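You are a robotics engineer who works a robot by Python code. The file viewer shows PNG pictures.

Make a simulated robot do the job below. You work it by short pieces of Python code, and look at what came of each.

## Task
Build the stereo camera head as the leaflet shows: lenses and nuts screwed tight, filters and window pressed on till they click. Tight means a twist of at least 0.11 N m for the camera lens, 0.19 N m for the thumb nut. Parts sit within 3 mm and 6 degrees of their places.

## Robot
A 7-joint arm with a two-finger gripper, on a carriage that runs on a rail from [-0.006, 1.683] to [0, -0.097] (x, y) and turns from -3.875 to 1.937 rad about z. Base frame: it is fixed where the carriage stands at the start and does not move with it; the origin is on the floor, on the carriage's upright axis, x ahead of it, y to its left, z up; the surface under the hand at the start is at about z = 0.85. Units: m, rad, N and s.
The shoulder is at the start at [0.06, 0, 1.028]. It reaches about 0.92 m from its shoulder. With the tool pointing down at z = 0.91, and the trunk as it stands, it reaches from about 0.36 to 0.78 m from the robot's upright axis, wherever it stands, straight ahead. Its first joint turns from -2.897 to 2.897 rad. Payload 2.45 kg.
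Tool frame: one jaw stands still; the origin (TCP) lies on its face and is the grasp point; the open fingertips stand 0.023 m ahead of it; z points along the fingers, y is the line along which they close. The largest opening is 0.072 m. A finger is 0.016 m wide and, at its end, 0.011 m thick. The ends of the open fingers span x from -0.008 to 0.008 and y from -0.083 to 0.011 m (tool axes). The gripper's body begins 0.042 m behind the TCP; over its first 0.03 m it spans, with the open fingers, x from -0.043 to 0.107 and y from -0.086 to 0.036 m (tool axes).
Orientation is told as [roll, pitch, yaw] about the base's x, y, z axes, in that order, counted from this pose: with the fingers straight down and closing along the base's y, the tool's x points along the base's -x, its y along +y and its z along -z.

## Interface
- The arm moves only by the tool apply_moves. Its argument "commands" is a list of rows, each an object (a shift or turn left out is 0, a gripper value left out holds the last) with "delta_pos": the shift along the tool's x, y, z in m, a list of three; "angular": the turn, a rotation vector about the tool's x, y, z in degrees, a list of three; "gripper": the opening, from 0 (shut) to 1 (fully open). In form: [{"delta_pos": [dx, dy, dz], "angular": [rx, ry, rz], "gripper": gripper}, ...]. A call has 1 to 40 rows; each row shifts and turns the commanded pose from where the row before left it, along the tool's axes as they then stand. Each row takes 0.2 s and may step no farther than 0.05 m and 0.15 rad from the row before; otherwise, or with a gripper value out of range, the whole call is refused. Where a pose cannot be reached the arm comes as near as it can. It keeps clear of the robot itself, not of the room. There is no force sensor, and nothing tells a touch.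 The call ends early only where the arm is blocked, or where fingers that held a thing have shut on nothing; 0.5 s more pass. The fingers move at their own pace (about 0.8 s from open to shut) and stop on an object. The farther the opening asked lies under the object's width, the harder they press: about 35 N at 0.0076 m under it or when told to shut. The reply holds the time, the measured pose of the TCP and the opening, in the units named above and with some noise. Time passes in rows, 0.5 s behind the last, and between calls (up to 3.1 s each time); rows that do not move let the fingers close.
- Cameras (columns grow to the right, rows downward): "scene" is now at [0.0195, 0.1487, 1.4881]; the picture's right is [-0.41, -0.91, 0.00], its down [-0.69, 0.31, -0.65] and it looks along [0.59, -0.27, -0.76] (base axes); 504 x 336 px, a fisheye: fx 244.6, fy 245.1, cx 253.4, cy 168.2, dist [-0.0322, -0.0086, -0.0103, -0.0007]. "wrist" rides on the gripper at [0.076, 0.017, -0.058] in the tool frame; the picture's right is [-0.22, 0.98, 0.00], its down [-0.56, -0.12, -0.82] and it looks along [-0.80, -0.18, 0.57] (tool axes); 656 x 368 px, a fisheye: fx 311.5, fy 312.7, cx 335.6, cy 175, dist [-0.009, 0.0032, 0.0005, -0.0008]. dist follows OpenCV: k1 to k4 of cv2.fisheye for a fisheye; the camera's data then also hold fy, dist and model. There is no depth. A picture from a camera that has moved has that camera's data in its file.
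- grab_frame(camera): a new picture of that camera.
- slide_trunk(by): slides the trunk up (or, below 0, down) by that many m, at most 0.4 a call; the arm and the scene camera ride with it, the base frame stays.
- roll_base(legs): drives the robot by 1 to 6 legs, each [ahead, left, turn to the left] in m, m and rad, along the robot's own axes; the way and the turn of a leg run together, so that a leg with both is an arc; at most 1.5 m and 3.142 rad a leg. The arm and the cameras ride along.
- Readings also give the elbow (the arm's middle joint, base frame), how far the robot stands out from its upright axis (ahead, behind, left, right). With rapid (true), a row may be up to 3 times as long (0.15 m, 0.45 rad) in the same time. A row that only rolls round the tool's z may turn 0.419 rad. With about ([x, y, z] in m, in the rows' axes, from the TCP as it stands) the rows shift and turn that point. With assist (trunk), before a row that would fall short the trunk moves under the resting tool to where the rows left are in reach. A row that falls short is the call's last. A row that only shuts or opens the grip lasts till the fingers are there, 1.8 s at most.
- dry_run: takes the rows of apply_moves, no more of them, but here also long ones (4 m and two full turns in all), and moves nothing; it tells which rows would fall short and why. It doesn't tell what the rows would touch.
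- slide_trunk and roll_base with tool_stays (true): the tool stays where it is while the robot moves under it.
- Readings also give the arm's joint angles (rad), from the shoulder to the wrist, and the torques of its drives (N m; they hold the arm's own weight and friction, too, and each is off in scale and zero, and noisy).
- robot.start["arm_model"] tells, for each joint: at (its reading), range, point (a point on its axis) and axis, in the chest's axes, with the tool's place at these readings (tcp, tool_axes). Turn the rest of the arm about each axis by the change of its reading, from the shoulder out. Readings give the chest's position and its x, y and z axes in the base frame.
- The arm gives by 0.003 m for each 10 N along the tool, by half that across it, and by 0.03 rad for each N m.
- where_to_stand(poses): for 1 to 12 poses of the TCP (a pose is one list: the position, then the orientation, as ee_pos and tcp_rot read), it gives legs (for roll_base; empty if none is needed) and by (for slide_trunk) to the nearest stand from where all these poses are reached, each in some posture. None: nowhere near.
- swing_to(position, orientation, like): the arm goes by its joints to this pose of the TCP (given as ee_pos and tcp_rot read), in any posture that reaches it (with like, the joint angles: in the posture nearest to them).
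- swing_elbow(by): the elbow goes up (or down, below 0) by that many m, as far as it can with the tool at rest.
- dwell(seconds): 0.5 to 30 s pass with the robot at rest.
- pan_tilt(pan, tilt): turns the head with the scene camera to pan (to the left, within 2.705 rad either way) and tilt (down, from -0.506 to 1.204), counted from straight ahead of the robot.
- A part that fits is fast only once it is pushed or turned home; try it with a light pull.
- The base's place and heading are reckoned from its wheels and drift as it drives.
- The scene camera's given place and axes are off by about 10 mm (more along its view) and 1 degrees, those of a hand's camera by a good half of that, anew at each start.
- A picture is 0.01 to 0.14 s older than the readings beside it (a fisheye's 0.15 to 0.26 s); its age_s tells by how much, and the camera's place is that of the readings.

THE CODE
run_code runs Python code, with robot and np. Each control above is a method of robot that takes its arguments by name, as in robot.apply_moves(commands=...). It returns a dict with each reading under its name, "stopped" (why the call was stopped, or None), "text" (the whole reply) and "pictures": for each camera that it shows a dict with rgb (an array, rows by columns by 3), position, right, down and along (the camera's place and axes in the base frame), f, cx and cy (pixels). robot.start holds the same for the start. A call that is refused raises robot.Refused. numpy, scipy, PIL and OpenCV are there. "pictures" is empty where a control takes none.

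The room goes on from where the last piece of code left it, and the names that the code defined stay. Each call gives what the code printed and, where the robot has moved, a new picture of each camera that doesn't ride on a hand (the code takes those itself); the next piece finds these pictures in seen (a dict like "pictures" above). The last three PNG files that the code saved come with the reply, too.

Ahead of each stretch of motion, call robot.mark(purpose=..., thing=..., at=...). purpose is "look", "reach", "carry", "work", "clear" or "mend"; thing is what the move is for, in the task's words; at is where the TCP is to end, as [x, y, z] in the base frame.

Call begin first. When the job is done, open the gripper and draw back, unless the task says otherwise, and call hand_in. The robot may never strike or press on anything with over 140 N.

Request:
begin()

```text
The code runs in /workdir/runs/start0.
time_s: 0.0
ee_pos: [0.3164, -0.3206, 1.1991]
tcp_rot: [-0.001, 0.0, 0.001]
grip_width: 0.0723
joint angles: [1.119, 0.126, 0.251, 1.702, -0.496, 1.571, -1.325]
joint torques: [-0.1, -12.81, 0.17, -8.35, -0.12, -0.12, -0.01]
elbow: [0.1074, -0.0729, 1.4231]
trunk travel left (down, up): [-0.511, 0.079]
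robot x, y, heading: [-0.002, -0.0013, 0.0]
stands out: [0.376, 0.228, 1.893, 0.407]
chest position: [-0.0008, 0.0002, 1.0266]
chest axes: [[1.0, 0.0, 0.0], [0.0, 1.0, 0.0], [0.0, 0.0, 1.0]]
head pan, tilt: [-0.424, 0.864]
at 0 s; pictures: scene
```

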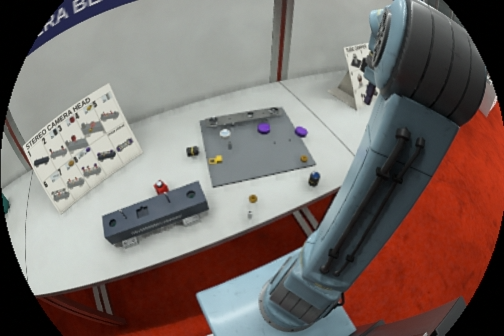

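```python
import numpy as np, cv2
from PIL import Image
print(robot.start.keys())
print(robot.start['arm_model'])
print([x for x in dir(robot) if not x.startswith('_')])
r=robot.grab_frame(camera='scene'); print(r['text'])
ps=r['pictures']['scene']
print({k:v for k,v in ps.items() if k!='rgb'})
Image.fromarray(ps['rgb']).resize((1512,1008),Image.LANCZOS).save('s.png')
r=robot.grab_frame(camera='wrist'); print(r['text'])
pw=r['pictures']['wrist']
print({k:v for k,v in pw.items() if k!='rgb'})
Image.fromarray(pw['rgb']).resize((1312,736),Image.LANCZOS).save('w.png')
```

```text
dict_keys(['stopped', 'text', 'time_s', 'ee_pos', 'tcp_rot', 'grip_width', 'joint angles', 'joint torques', 'elbow', 'trunk travel left (down, up)', 'robot x, y, heading', 'stands out', 'chest position', 'chest axes', 'head pan, tilt', 'pictures', 'arm_model'])
{'at': [1.11963, 0.12549, 0.25203, 1.70257, -0.49567, 1.5701, -1.32488], 'range': [[-2.86234, 2.86234], [-1.46608, 2.05949], [-2.56563, 2.56563], [0.03491, 2.56563], [-2.86234, 2.86234], [-2.86234, 2.86234], [-3.00197, 3.00197]], 'point': [[0.06, 0.0, -0.1684], [0.06, 0.0, 0.0], [0.0666, -0.0137, 0.1208], [0.1068, -0.0746, 0.398], [0.1775, -0.1589, 0.4091], [0.3165, -0.3208, 0.3539], [0.3165, -0.3208, 0.2839]], 'axis': [[0.0, 0.0, -1.0], [0.8999, 0.436, 0.0], [0.0546, -0.1126, 0.9921], [0.7636, 0.6449, 0.0312], [0.6306, -0.7346, -0.2505], [0.84, 0.2107, -0.5], [0.0002, 0.0, -1.0]], 'slides': [False, False, False, False, False, False, False], 'tcp': [0.3165, -0.3208, 0.1723], 'tool_axes': [[-1.0, 0.0001, -0.0002], [0.0001, 1.0, 0.0], [0.0002, 0.0, -1.0]]}
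['Refused', 'start']
taken
{'position': array([0.0195, 0.1487, 1.4881]), 'right': array([-0.4117, -0.9113,  0.    ]), 'down': array([-0.6925,  0.3128, -0.65  ]), 'along': array([ 0.5924, -0.2676, -0.7599]), 'f': 244.6, 'cx': 253.4, 'cy': 168.2, 'fy': 245.1, 'dist': array([-0.0322, -0.0086, -0.0103, -0.0007]), 'model': 'fisheye', 'age_s': 0.221}
taken
{'position': array([ 0.2412, -0.3043,  1.2582]), 'right': array([ 2.170e-01,  9.761e-01, -4.000e-04]), 'down': array([ 0.5603, -0.1242,  0.8189]), 'along': array([ 0.7993, -0.1779, -0.5739]), 'f': 311.5, 'cx': 335.6, 'cy': 175.0, 'fy': 312.7, 'dist': array([-0.009 ,  0.0032,  0.0005, -0.0008]), 'model': 'fisheye', 'age_s': 0.229}
at 0 s; pictures: s.png, w.png
```

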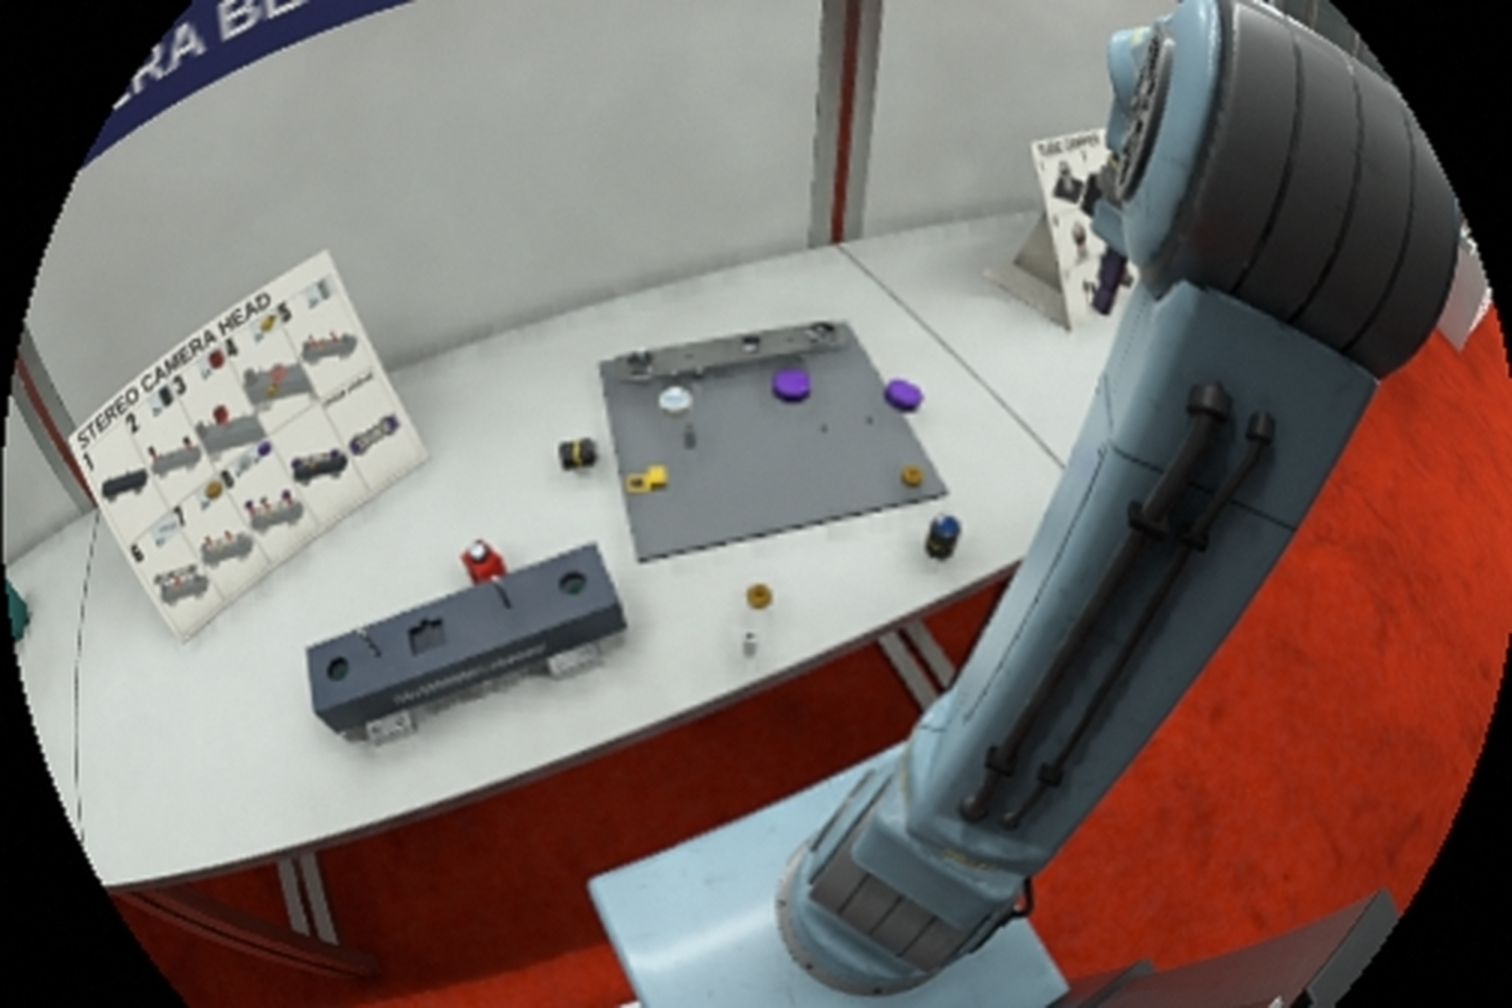

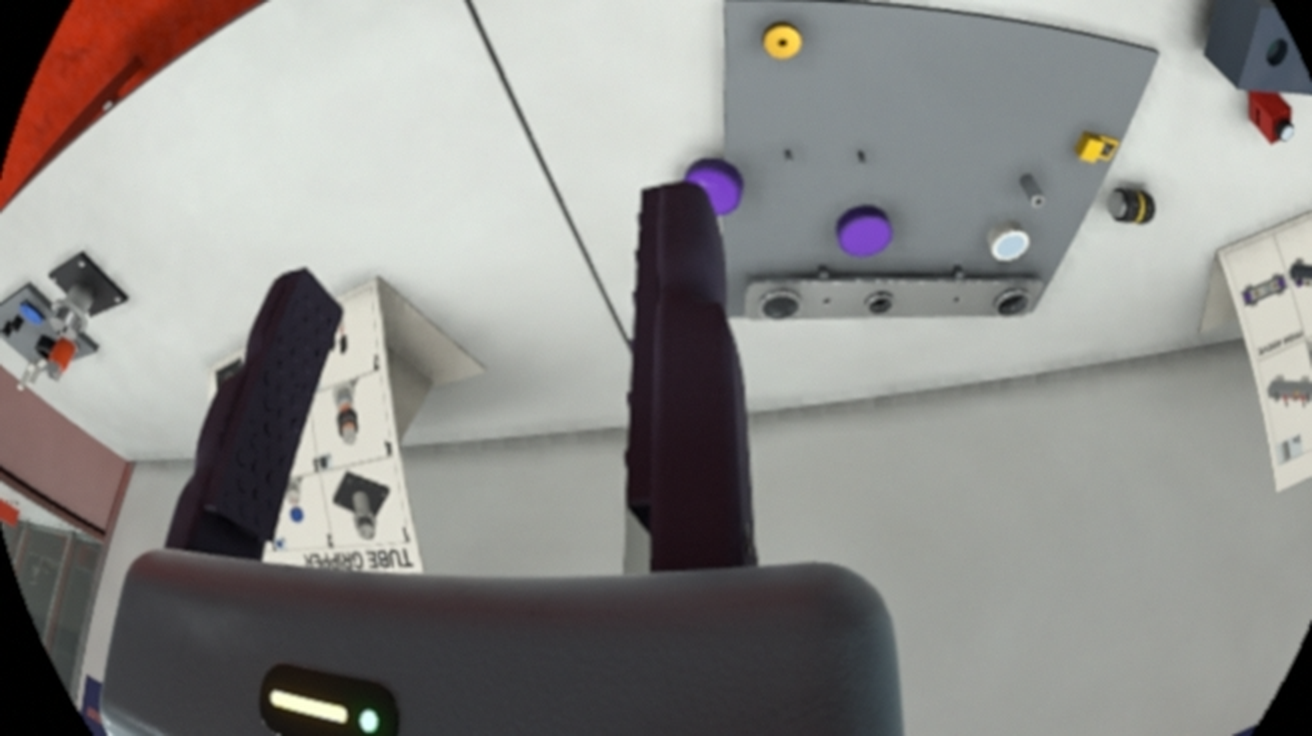

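```python
from scipy.spatial.transform import Rotation as Rot
np.set_printoptions(precision=4,suppress=True)
def cam_R(p): return np.array([p['right'],p['down'],p['along']]).T
def ray(p,u,v):
    K=np.array([[p['f'],0,p['cx']],[0,p['fy'],p['cy']],[0,0,1]])
    x=(u-p['cx'])/p['f']; y=(v-p['cy'])/p['fy']
    td=np.hypot(x,y); t=td
    k=p['dist']
    for i in range(20):
        t=td/(1+k[0]*t**2+k[1]*t**4+k[2]*t**6+k[3]*t**8)
    s=np.sin(t)/max(td,1e-9)
    return cam_R(p)@np.array([x*s,y*s,np.cos(t)])
def hit(p,u,v,z=0.85):
    d=ray(p,u,v); o=np.array(p['position']); return o+d*(z-o[2])/d[2]
def proj(p,P):
    P=np.asarray(P,float)
    c=(P-np.array(p['position']))@cam_R(p)
    r=np.hypot(c[...,0],c[...,1]); t=np.arctan2(r,c[...,2]); k=p['dist']
    td=t*(1+k[0]*t**2+k[1]*t**4+k[2]*t**6+k[3]*t**8)
    s=td/np.maximum(r,1e-12)
    return np.stack([p['cx']+p['f']*c[...,0]*s,p['cy']+p['fy']*c[...,1]*s],-1)
def grab(cam,n=6):
    ims=[];ps=[]
    for i in range(n):
        p=robot.grab_frame(camera=cam)['pictures'][cam]; ims.append(p['rgb'].astype(np.float32)); ps.append(p)
    q=dict(p); q['rgb']=np.mean(ims,0)
    for k in ['position','right','down','along']: q[k]=np.mean([x[k] for x in ps],0)
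    return q
def save(im,name): Image.fromarray(np.clip(im,0,255).astype(np.uint8)).save(name)
def sample(p,P):
    uv=proj(p,P).astype(np.float32)
    return cv2.remap(p['rgb'].astype(np.float32),uv[...,0],uv[...,1],cv2.INTER_CUBIC)
def view(p,target,fov=30,size=(1000,800),up=(0,0,1)):
    o=np.array(p['position']); a=np.array(target)-o; a/=np.linalg.norm(a)
    r=np.cross(a,up); r/=np.linalg.norm(r); d=np.cross(a,r)
    W,H=size; f=W/2/np.tan(np.radians(fov/2))
    X,Y=np.meshgrid((np.arange(W)-W/2)/f,(np.arange(H)-H/2)/f)
    return sample(p,o+a+X[...,None]*r+Y[...,None]*d)
def sharp(im,s=3,a=1.0): return im+a*(im-cv2.GaussianBlur(im,(0,0),s))
S0=grab('scene',12); W0=grab('wrist',12)
for n,(u,v) in dict(leafL=(185,642),leafR=(428,458),h1=(340,735),h2=(625,630),red=(485,570),lens1=(577,458),lens2=(940,548),nutA=(759,598),nutB=(911,477),sp1=(750,648),sp2=(689,442),yellow=(647,480),win=(675,402),f1=(792,388),f2=(903,398),pl1=(620,372),pl2=(845,337)).items():
    print(n,hit(S0,u/3-.33,v/3-.33))
save(sharp(view(S0,S0['position']+ray(S0,82,148),fov=36,size=(1300,1100)),6,1.0),'a.png')
print(W0['position'],W0['along'])
```

```text
leafL [0.6116 0.6905 0.85  ]
leafR [0.7736 0.2914 0.85  ]
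h1 [0.4118 0.4519 0.85  ]
h2 [0.4222 0.1193 0.85  ]
red [0.5581 0.2457 0.85  ]
lens1 [0.6821 0.1008 0.85  ]
lens2 [ 0.3783 -0.2321  0.85  ]
nutA [ 0.403 -0.022  0.85 ]
nutB [ 0.4839 -0.2589  0.85  ]
sp1 [0.3522 0.0106 0.85  ]
sp2 [ 0.6486 -0.0369  0.85  ]
yellow [0.6094 0.0314 0.85  ]
win [ 0.7274 -0.0463  0.85  ]
f1 [ 0.6887 -0.1989  0.85  ]
f2 [ 0.6113 -0.3273  0.85  ]
pl1 [0.8216 0.0029 0.85  ]
pl2 [ 0.7624 -0.3219  0.85  ]
[ 0.2412 -0.3043  1.2582] [ 0.7993 -0.1779 -0.5739]
at 0 s; pictures: a.png
```

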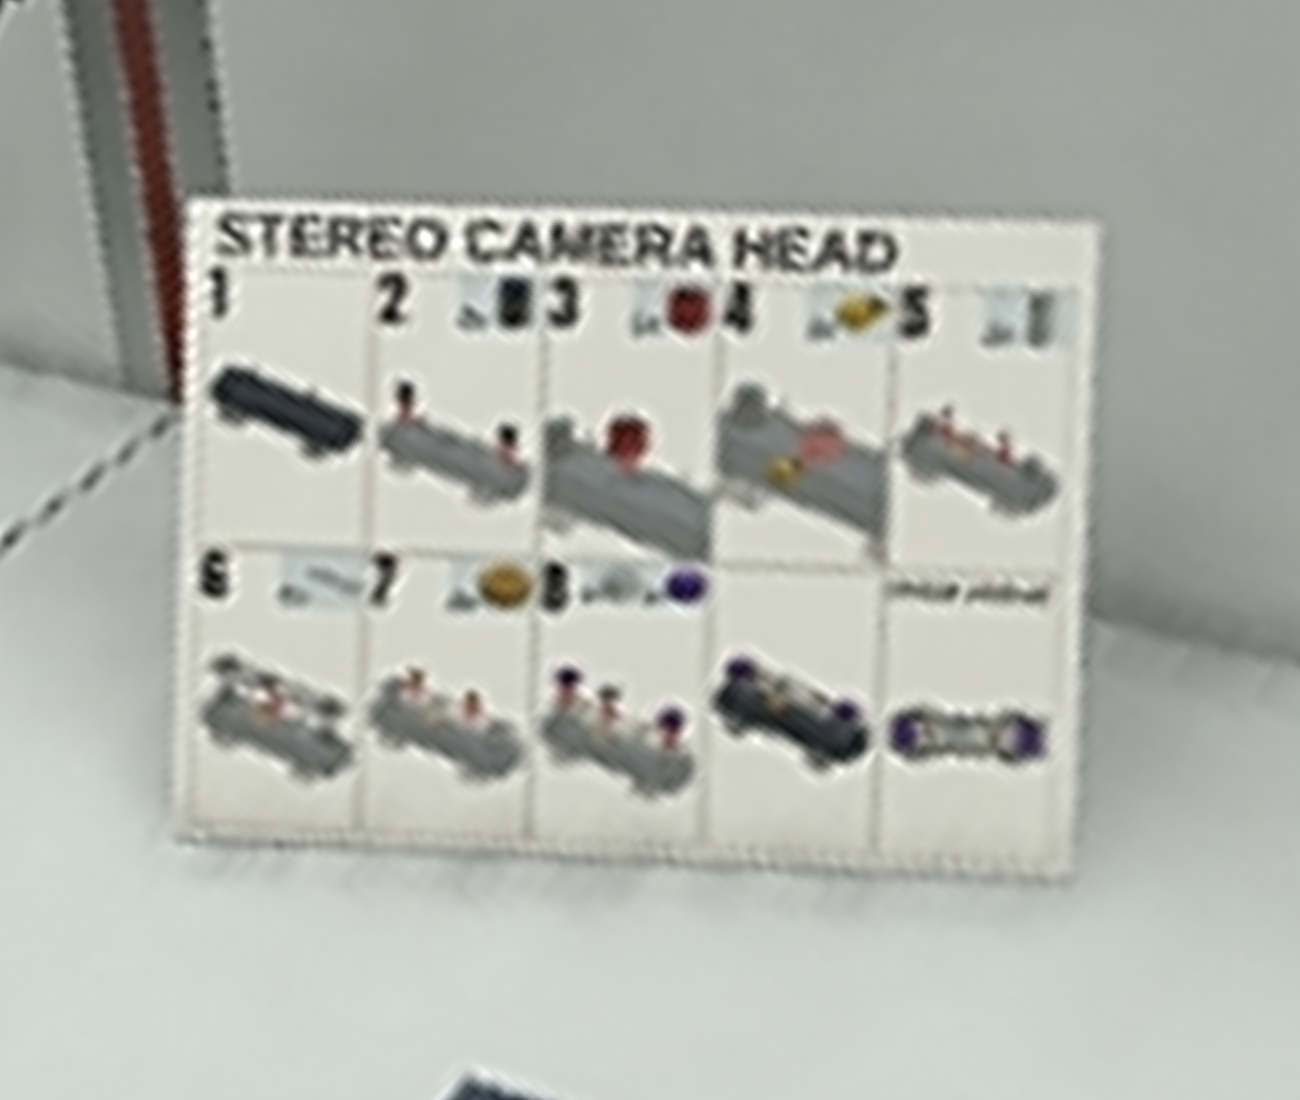

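```python
save(sharp(view(S0,[0.48,0.25,0.88],fov=38,size=(1300,900)),5,0.8),'a.png')
save(sharp(view(S0,[0.58,-0.1,0.85],fov=42,size=(1300,1000)),5,0.8),'b.png')
save(sharp(view(W0,[0.62,-0.1,0.85],fov=70,size=(1400,1000)),4,0.8),'c.png')
```

```text
at 0 s; pictures: a.png, b.png, c.png
```

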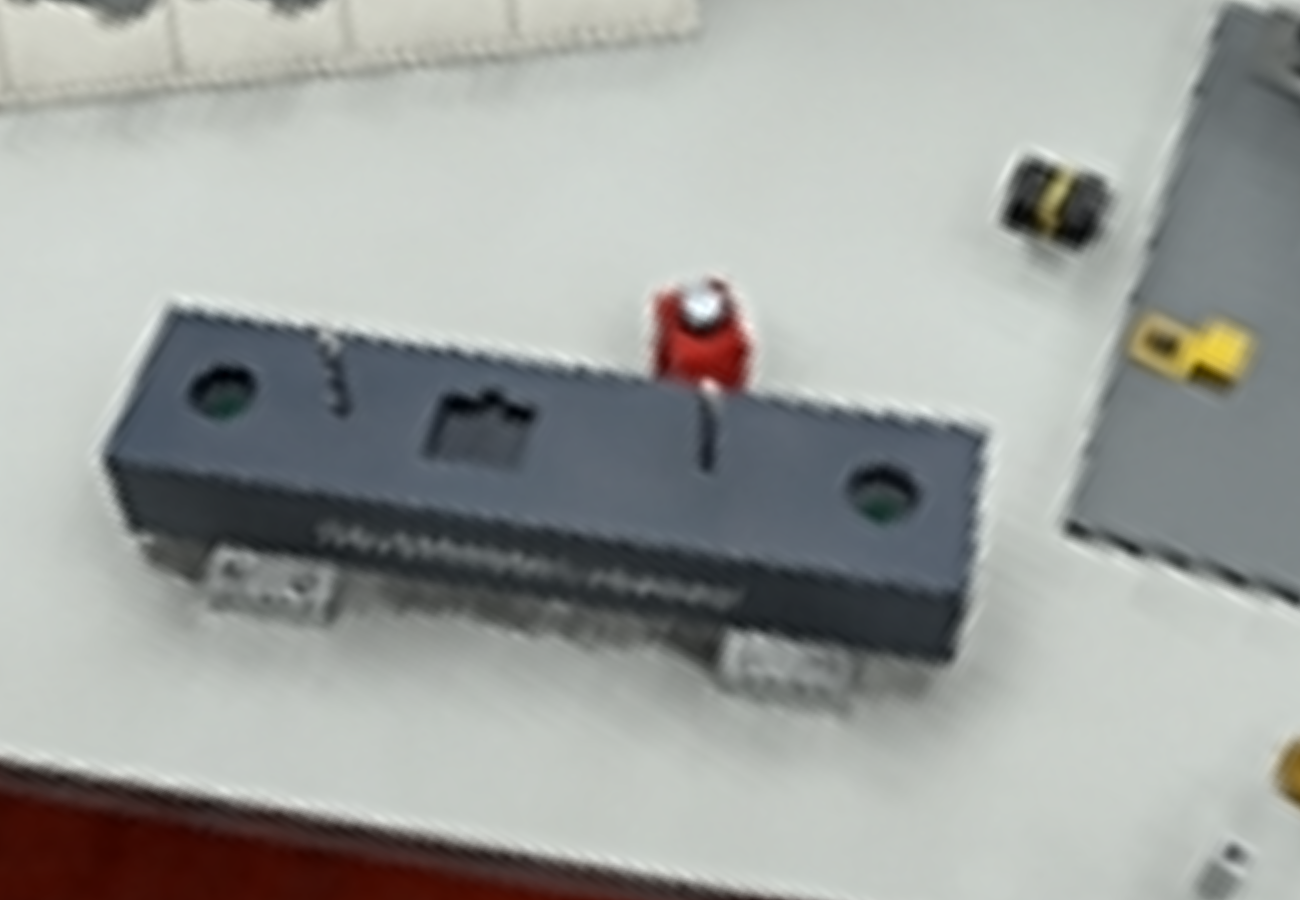

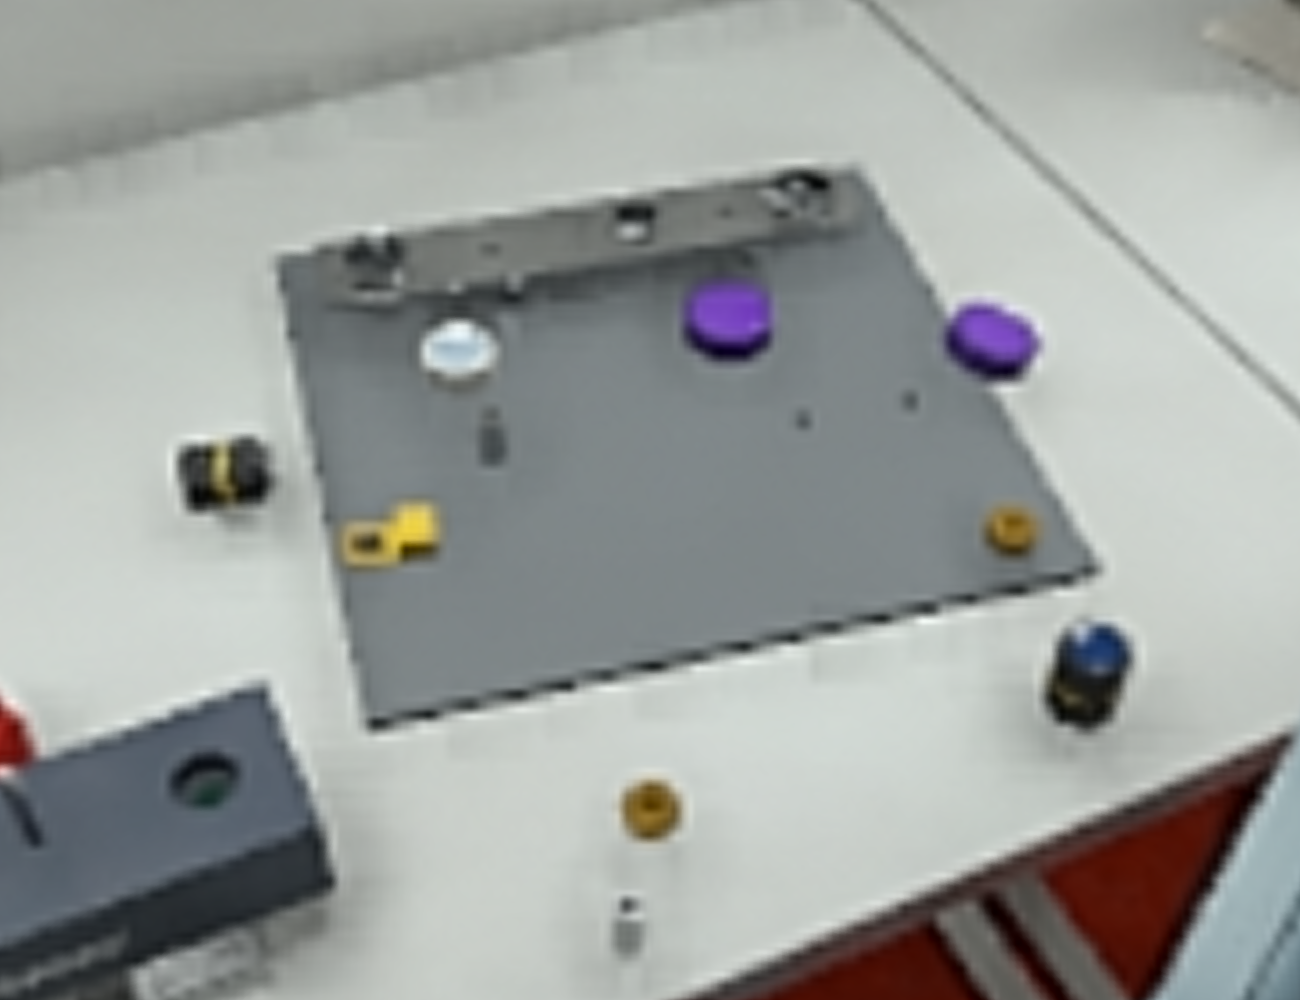

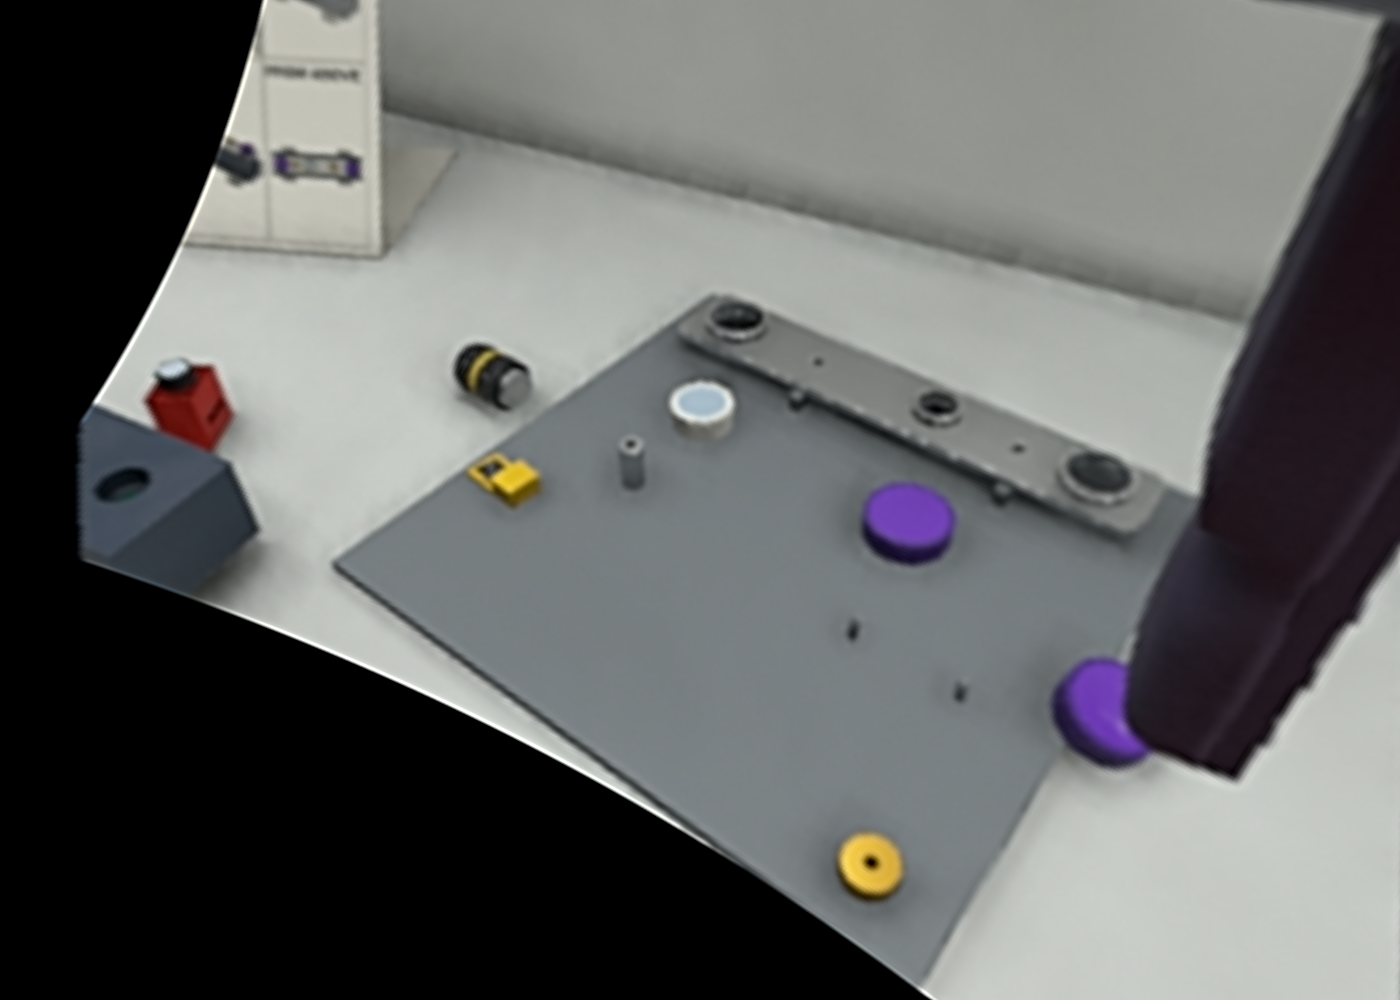

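```python
r=robot.grab_frame(camera='wrist'); print({k:v for k,v in r.items() if k!='pictures'})
print(np.std(r['pictures']['wrist']['rgb']-W0['rgb']))
AM=robot.start['arm_model']
R0=np.diag([-1.,1,-1])
def Rrpy(r,p,y): return Rot.from_euler('xyz',[r,p,y]).as_matrix()@R0
def rpy(R): return Rot.from_matrix(R@R0).as_euler('xyz')
def Ryaw(deg): return Rrpy(0,0,np.radians(deg))
def RV(v): return Rot.from_rotvec(v).as_matrix()
def fk(q,chest):
    R=np.eye(3); t=np.zeros(3); pts=[];axs=[]
    for i in range(7):
        a=np.array(AM['axis'][i]); a/=np.linalg.norm(a); p=np.array(AM['point'][i])
        pts.append(R@p+t+chest); axs.append(R@a)
        Ri=RV(a*(q[i]-AM['at'][i])); ti=p-Ri@p
        t=R@ti+t; R=R@Ri
    return R@np.array(AM['tcp'])+t+chest, R@np.array(AM['tool_axes']).T, np.array(pts), np.array(axs)
class St: pass
st=St(); st.p=np.array(robot.start['ee_pos']); st.R=Rrpy(*robot.start['tcp_rot']); st.last=robot.start; st.log=[]
def rows_from(poses,p=None,R=None):
    p=st.p if p is None else p; R=st.R if R is None else R
    rows=[]
    for P in poses:
        row={'delta_pos':[float(x) for x in R.T@(P[0]-p)],'angular':[float(x) for x in np.degrees(Rot.from_matrix(R.T@P[1]).as_rotvec())]}
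        if len(P)>2 and P[2] is not None: row['gripper']=float(np.clip(P[2]/0.072,0,1))
        rows.append(row); p,R=P[0],P[1]
    return rows
def line(p1,R1=None,g=None,p0=None,R0_=None,step=0.04,astep=0.13,n=None):
    p0=st.p if p0 is None else np.array(p0,float); Ra=st.R if R0_ is None else R0_
    R1=Ra if R1 is None else R1; p1=np.array(p1,float)
    w=Rot.from_matrix(Ra.T@R1).as_rotvec()
    if n is None: n=max(1,int(np.ceil(np.linalg.norm(p1-p0)/step-1e-9)),int(np.ceil(np.linalg.norm(w)/astep-1e-9)))
    return [(p0+(p1-p0)*(i/n),Ra@RV(w*i/n),g) for i in range(1,n+1)]
def show(r):
    p=np.array(r['ee_pos']); R=Rrpy(*r['tcp_rot'])
    print('t',r['time_s'],'pos',p,'rot',np.degrees(r['tcp_rot']).round(1),'g',r['grip_width'],'err mm',((p-st.p)*1000).round(1),'deg',np.degrees(Rot.from_matrix(R@st.R.T).as_rotvec()).round(2),'stop',r['stopped'])
    print('   q',r['joint angles'],'tau',r['joint torques'],'chest',r['chest position'])
def run(poses,quiet=False,**kw):
    for i in range(0,len(poses),40):
        ch=poses[i:i+40]
        r=robot.apply_moves(commands=rows_from(ch),**kw)
        st.p,st.R=np.array(ch[-1][0]),ch[-1][1]; st.last=r; st.log.append((st.p,st.R,{k:v for k,v in r.items() if k!='pictures'}))
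        if not quiet or r['stopped']: show(r)
        if r['stopped']:
            print(r['text']); st.p=np.array(r['ee_pos']); st.R=Rrpy(*r['tcp_rot']); raise RuntimeError('stopped')
    return r
def dry(poses):
    r=robot.dry_run(commands=rows_from(poses)); print(r['text']); return r
r=dry(line([0.53,0.36,1.08],Ryaw(15)))
print(r.keys())
print(robot.where_to_stand(poses=[[0.78,-0.16,0.88,0,0,1.4],[0.46,0.28,0.98,0,0,-1.6]]))
```

```text
{'stopped': None, 'text': 'taken', 'taken': ''}
0.96351933
every row is in reach
dict_keys(['stopped', 'text', 'every row is in reach', 'pictures'])
{'stopped': None, 'text': 'legs: None\nby: None', 'legs': None, 'by': None, 'pictures': {}}
at 0 s; pictures: scene
```

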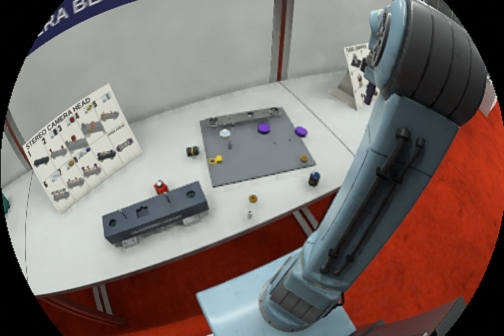

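```python
def tri(obs):
    A=np.zeros((3,3));b=np.zeros(3)
    for p,u,v in obs:
        d=ray(p,u,v); M=np.eye(3)-np.outer(d,d); A+=M; b+=M@p['position']
    X=np.linalg.solve(A,b)
    return X,[ (proj(p,X)-[u,v]).round(1) for p,u,v in obs]
for n,(a,b) in dict(nutB=((911,474),(783,43)),f1=((792,382),(865,234)),win=((675,398),(1011,244)),plc=((751,343),(880,304)),plL=((638,360),(1012,303)),plR=((822,332),(780,305)),red=((479,549),(1286,132)),hole=((572,582),(1277,52)),matc=((639,560),(1157,50)),lens=((577,454),(1132,205))).items():
    print(n,*tri([(S0,a[0]/3-.33,a[1]/3-.33),(W0,b[0]/2-.25,b[1]/2-.25)]))
for x in [0.72,0.75,0.77,0.79]:
  for yaw in [-1.75,0,1.4]:
    print(x,yaw,robot.where_to_stand(poses=[[x,-0.16,0.885,0,0,yaw]])['text'].replace('\n',' '))
for yaw in np.arange(-3,3.1,0.75):
    print(yaw,robot.where_to_stand(poses=[[0.44,0.28,0.97,0,0,yaw]])['text'].replace('\n',' '))
```

```text
nutB [ 0.4771 -0.2664  0.8413] [array([2.3, 3.3]), array([4. , 8.8])]
f1 [ 0.6968 -0.2077  0.8359] [array([1. , 2.9]), array([1.1, 6.2])]
win [ 0.7232 -0.0478  0.8457] [array([0.8, 2.7]), array([0.7, 5.3])]
plc [ 0.8008 -0.1902  0.8407] [array([0.4, 2. ]), array([0.3, 4.1])]
plL [ 0.8218 -0.0261  0.8483] [array([0.5, 2.4]), array([0.3, 4.4])]
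plR [ 0.7914 -0.3025  0.8329] [array([0.5, 2.2]), array([0.5, 4.6])]
red [0.5469 0.24   0.8849] [array([1.1, 2.7]), array([0.8, 4.8])]
hole [0.4476 0.1526 0.9053] [array([1.6, 3.2]), array([1.3, 6.2])]
matc [0.4978 0.0746 0.835 ] [array([1.6, 3.1]), array([1.6, 6.4])]
lens [0.6828 0.0987 0.8418] [array([0.9, 2.6]), array([0.6, 4.8])]
0.72 -1.75 legs: [[0.0002, -0.0717, 0.0]] by: 0.0
0.72 0 legs: [[0.0002, -0.0717, 0.0]] by: 0.0
0.72 1.4 legs: [[0.0002, -0.0717, 0.0]] by: 0.0
0.75 -1.75 legs: [[0.0002, -0.0717, 0.0]] by: 0.0
0.75 0 legs: [[0.0002, -0.0717, 0.0]] by: 0.0
0.75 1.4 legs: [[0.0002, -0.0717, 0.0]] by: 0.0
0.77 -1.75 legs: None by: None
0.77 0 legs: None by: None
0.77 1.4 legs: None by: None
0.79 -1.75 legs: None by: None
0.79 0 legs: None by: None
0.79 1.4 legs: None by: None
-3.0 legs: [] by: 0.0
-2.25 legs: [] by: 0.0
-1.5 legs: [] by: 0.0
-0.75 legs: [] by: 0.0
0.0 legs: [] by: 0.0
0.75 legs: [] by: 0.0
1.5 legs: [] by: 0.0
2.25 legs: [] by: 0.0
3.0 legs: [] by: 0.0
at 0 s; pictures: scene
```

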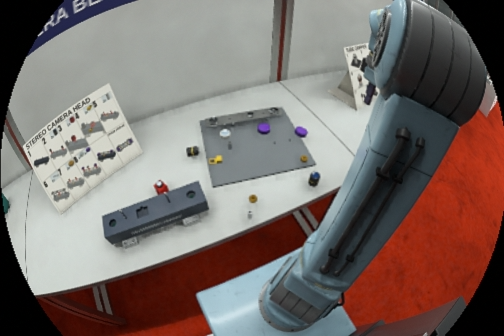

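```python
WS={}
def wgrab(name,n=5):
    p=grab('wrist',n); p['tcp']=np.array(st.last['ee_pos']); p['R']=Rrpy(*st.last['tcp_rot']); p['cmd']=(st.p.copy(),st.R.copy()); p['q']=st.last['joint angles']; p['chest']=st.last['chest position']; p['g']=st.last['grip_width']; WS[name]=p; return p
def big(p,name,s=2): save(sharp(cv2.resize(p['rgb'],None,fx=s,fy=s,interpolation=cv2.INTER_CUBIC),2,0.6),name)
wgrab('w0')
robot.mark(purpose='look',thing='leaflet',at=[0.56,0.38,1.06])
run(line([0.43,-0.14,1.07],Ryaw(5)))
big(wgrab('w1'),'a.png')
run(line([0.49,0.06,1.06],Ryaw(12)))
big(wgrab('w2'),'b.png')
```

```text
t 1.9 pos [ 0.4306 -0.1377  1.072 ] rot [-0.1  0.   5. ] g 0.0723 err mm [0.6 2.3 2. ] deg [-0.06 -0.   -0.02] stop None
   q [0.731, 0.208, 0.433, 2.032, -0.4, 1.08, -0.621] tau [-0.69, -12.35, 0.36, -7.52, -0.13, -0.17, 0.12] chest [-0.001, 0.0001, 1.0267]
t 3.6 pos [0.4901 0.0595 1.0619] rot [-0.1  0.1 12.3] g 0.0723 err mm [ 0.1 -0.5  1.9] deg [-0.14  0.09  0.26] stop None
   q [0.328, 0.328, 0.581, 1.927, -0.524, 1.115, -0.155] tau [-0.18, -14.35, 1.56, -7.86, -0.04, 0.03, 0.06] chest [-0.001, -0.0001, 1.0268]
at 4 s; pictures: scene, a.png, b.png
```

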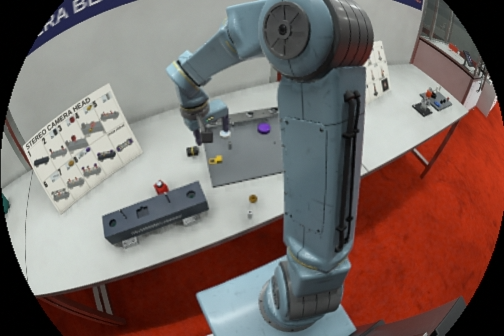

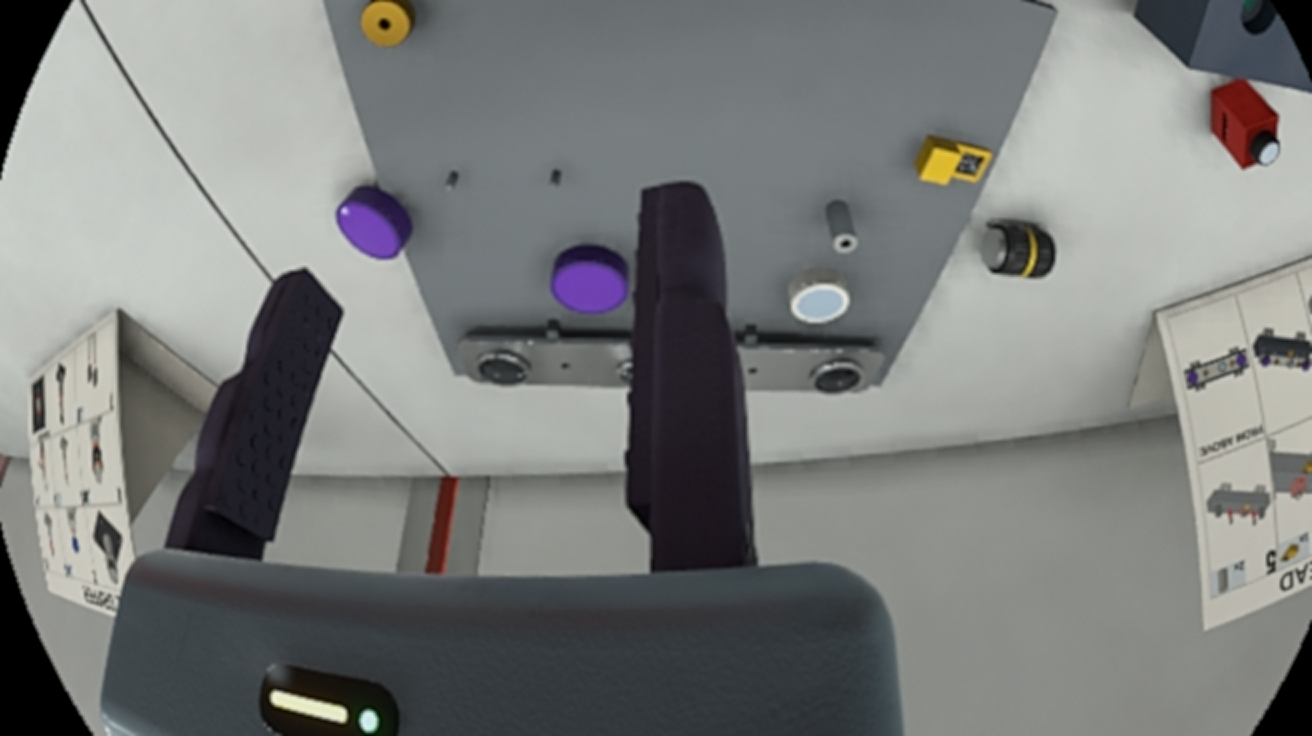

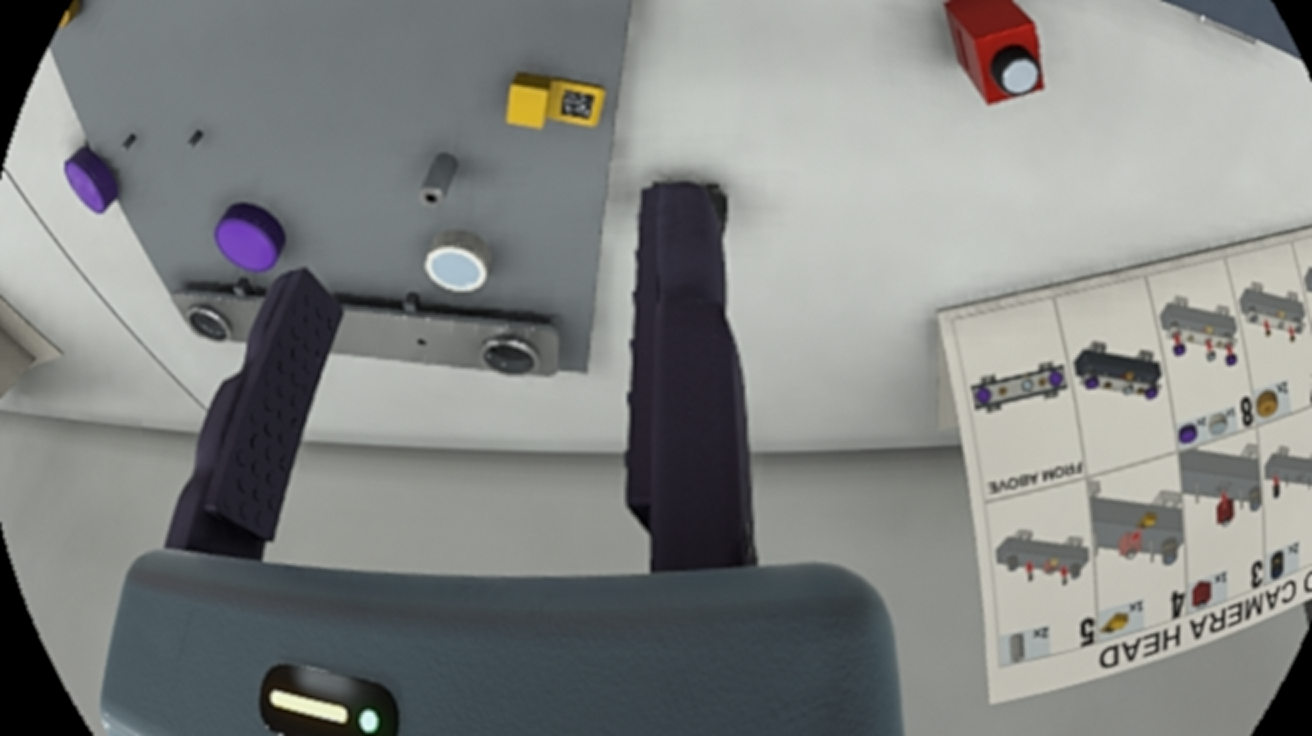

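```python
def ob(n,u,v): return (WS[n],u/2-.25,v/2-.25)
print(tri([ob('w0',1219,250),ob('w1',1157,313),ob('w2',939,312)]))
print(tri([ob('w0',1279,492),ob('w1',1205,629),ob('w2',990,704)]))
print(tri([ob('w0',1157,50),ob('w1',1055,11)]))
print(tri([ob('w0',1038,202),ob('w1',845,243),ob('w2',431,198)]))
print(tri([ob('w0',1011,244),ob('w1',820,303),ob('w2',457,269)]))
print(tri([ob('w0',1286,132),ob('w1',1268,152),ob('w2',1020,76)]))
save(sharp(view(WS['w2'],[0.74,0.46,0.99],fov=55,size=(1400,1100)),5,0.8),'a.png')
```

```text
(array([0.7339, 0.2463, 0.8607]), [array([-0.5,  0.1]), array([0.9, 0.2]), array([-0.3, -0.4])])
(array([0.8701, 0.2974, 1.1232]), [array([-0.9, -0.6]), array([0.9, 0.9]), array([ 0.1, -0. ])])
(array([0.4724, 0.0464, 0.8582]), [array([-0.2,  0.5]), array([ 0.3, -0.8])])
(array([ 0.6058, -0.0636,  0.8887]), [array([-0.6, -0.5]), array([1.1, 1.5]), array([-0.3, -0.8])])
(array([ 0.6746, -0.0716,  0.8742]), [array([-0.7,  0.2]), array([1.4, 0.7]), array([-0.5, -1. ])])
(array([0.5227, 0.2067, 0.9004]), [array([-0.4, -0. ]), array([0.5, 0.7]), array([ 0.2, -0.9])])
at 4 s; pictures: a.png
```

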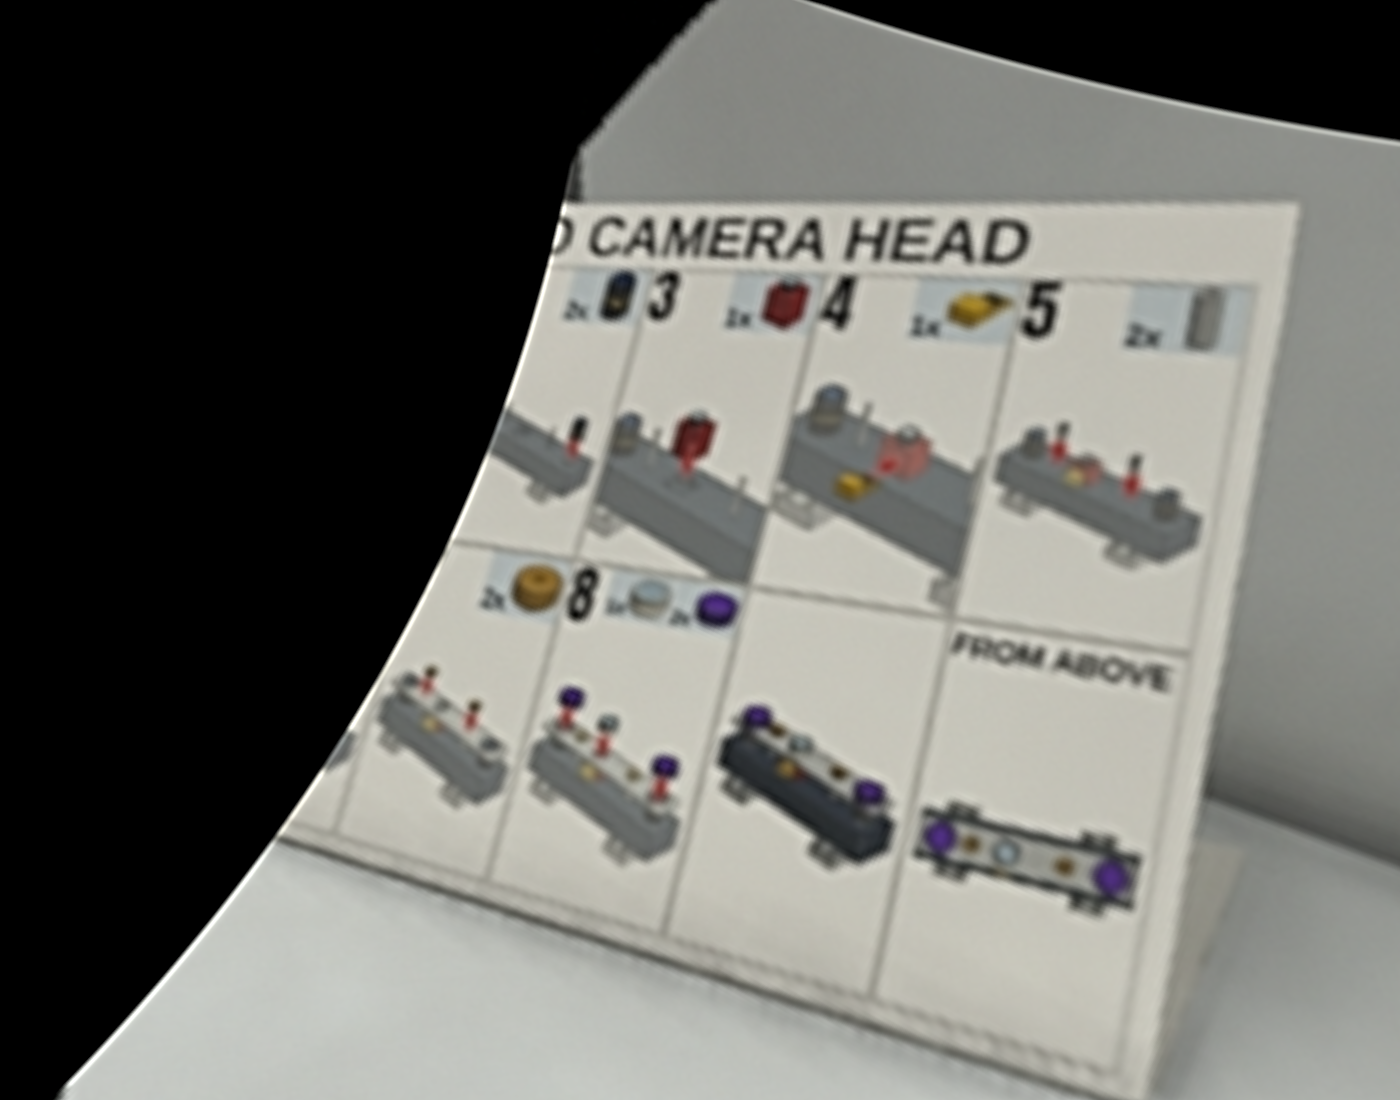

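```python
for n,p in WS.items():
    print(n,p['R'].T@(p['position']-p['tcp']), np.degrees(Rot.from_matrix(p['R'].T@cam_R(p)).as_rotvec()))
    f=fk(p['q'],np.array(p['chest'])); print('   fk',f[0],p['tcp'],p['cmd'][0],f[1].T@(p['position']-f[0]),np.degrees(Rot.from_matrix(f[1].T@cam_R(p)).as_rotvec()))
for i in range(3):
    p=robot.grab_frame(camera='wrist')['pictures']['wrist']; print(p['position'],p['along'],p['age_s'])
print(WS['w2']['position'],WS['w2']['along'])
print(seen['scene']['position'],seen['scene']['along'])
```

```text
w0 [ 0.0752  0.0163 -0.0591] [-39.0849 -48.7221  93.7199]
   fk [ 0.3156 -0.3208  1.1989] [ 0.3164 -0.3206  1.1991] [ 0.3164 -0.3206  1.1991] [ 0.0745  0.0164 -0.0593] [-39.0673 -48.7501  93.5819]
w1 [ 0.0757  0.0154 -0.0567] [-39.1215 -48.6768  93.796 ]
   fk [ 0.4299 -0.1376  1.0699] [ 0.4306 -0.1377  1.072 ] [ 0.43 -0.14  1.07] [ 0.075   0.0155 -0.0589] [-39.022  -48.7672  93.8795]
w2 [ 0.0766  0.017  -0.0583] [-39.1502 -48.7545  93.7032]
   fk [0.488  0.0594 1.0607] [0.4901 0.0595 1.0619] [0.49 0.06 1.06] [ 0.0746  0.0165 -0.0594] [-39.2416 -48.6927  93.5687]
[0.4117 0.06   1.1203] [ 0.8185 -0.0054 -0.5745] 0.206
[0.4117 0.06   1.1203] [ 0.8185 -0.0054 -0.5745] 0.206
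[0.4117 0.06   1.1203] [ 0.8185 -0.0054 -0.5745] 0.206
[0.4117 0.06   1.1203] [ 0.8185 -0.0054 -0.5745]
[0.0193 0.1483 1.4883] [ 0.5925 -0.2675 -0.7599]
at 4 s; pictures: none, as the robot has not moved
```

```python
CT=np.array([0.076,0.0166,-0.058]); CR=RV(np.radians([-39.119,-48.718,93.74]))
def tool_of(p):
    R=cam_R(p); U,_,Vt=np.linalg.svd(R); R=U@Vt@CR.T
    return np.array(p['position'])-R@CT,R
def mkcam(pos,R,base=None,ct=None,cr=None):
    q=dict(WS['w2'] if base is None else base); C=R@(CR if cr is None else cr)
    q['position']=np.array(pos)+R@(CT if ct is None else ct); q['right'],q['down'],q['along']=C.T
    return q
def draw(p,pts,name=None,s=2,im=None):
    if im is None: im=np.ascontiguousarray(np.clip(cv2.resize(p['rgb'],None,fx=s,fy=s,interpolation=cv2.INTER_CUBIC),0,255).astype(np.uint8))
    for k,P in pts.items():
        uv=(proj(p,P)+.5)*s-.5
        if uv.ndim==1:
            cv2.circle(im,tuple(int(round(x)) for x in uv),3,(0,255,0),-1); cv2.putText(im,k,tuple(int(x)+4 for x in uv),0,0.5,(0,255,0),1)
        else: cv2.polylines(im,[np.round(uv*16).astype(np.int32)],False,(0,255,0),1,cv2.LINE_AA,4)
    if name: save(im,name)
    return im
print(tri([ob('w0',1277,52),ob('w1',1259,14)]))
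pts=dict(hR=[0.425,0.125,0.92],sR=[0.425,0.19,0.92],pk=[0.425,0.29,0.92],sL=[0.425,0.34,0.92],hL=[0.425,0.39,0.92],leaf=[[0.734,0.246,0.86],[0.87,0.297,1.123],[0.72,0.69,1.123],[0.585,0.64,0.86],[0.734,0.246,0.86]],red=[0.523,0.207,0.88],lens=[0.64,0.07,0.87])
ims=[draw(mkcam(P,Ryaw(y)),pts,s=1) for P,y in [([0.46,0.20,1.05],50),([0.42,0.22,1.05],35),([0.42,0.28,1.05],15),([0.45,0.17,1.03],60)]]
save(np.vstack([np.hstack(ims[:2]),np.hstack(ims[2:])]),'a.png')
```

```text
(array([0.4293, 0.1256, 0.918 ]), [array([-0.7,  0.1]), array([ 1.2, -0.2])])
at 4 s; pictures: a.png
```

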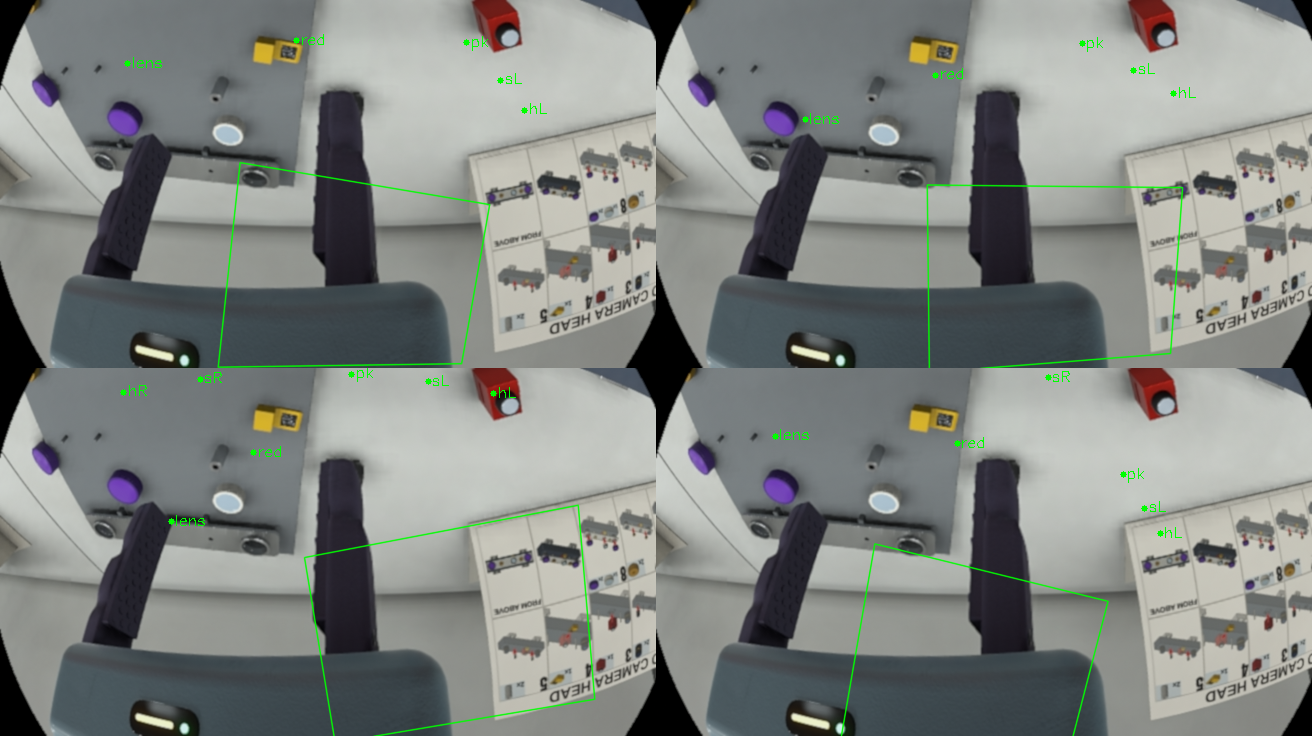

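```python
robot.mark(purpose='look',thing='leaflet and camera body',at=[0.39,0.27,1.03])
run(line([0.39,0.27,1.03],Ryaw(10)))
big(wgrab('w3'),'a.png')
save(sharp(view(WS['w3'],[0.68,0.55,0.99],fov=50,size=(1300,1100)),5,0.8),'b.png')
def ortho(p,c,z,w=0.1,h=None,res=0.0001):
    h=w if h is None else h
    # picture up = +x, picture left = +y
    ys=c[1]+w/2-np.arange(int(round(w/res)))*res; xs=c[0]+h/2-np.arange(int(round(h/res)))*res
    Y,X=np.meshgrid(ys,xs)
    return sample(p,np.stack([X,Y,np.full_like(X,z)],-1))
save(sharp(ortho(WS['w3'],[0.45,0.26],0.918,0.35,0.15,0.00025),4,0.6),'c.png')
```

```text
t 5.4 pos [0.3879 0.2689 1.0311] rot [-0.3 -0.1 10.1] g 0.0723 err mm [-2.1 -1.1  1.1] deg [-0.33 -0.12  0.08] stop None
   q [-0.161, 0.368, 0.661, 2.004, -0.571, 1.014, 0.538] tau [0.09, -14.84, 1.86, -6.41, -0.02, 0.0, -0.03] chest [-0.0007, 0.0002, 1.0269]
at 5 s; pictures: scene, a.png, b.png, c.png
```

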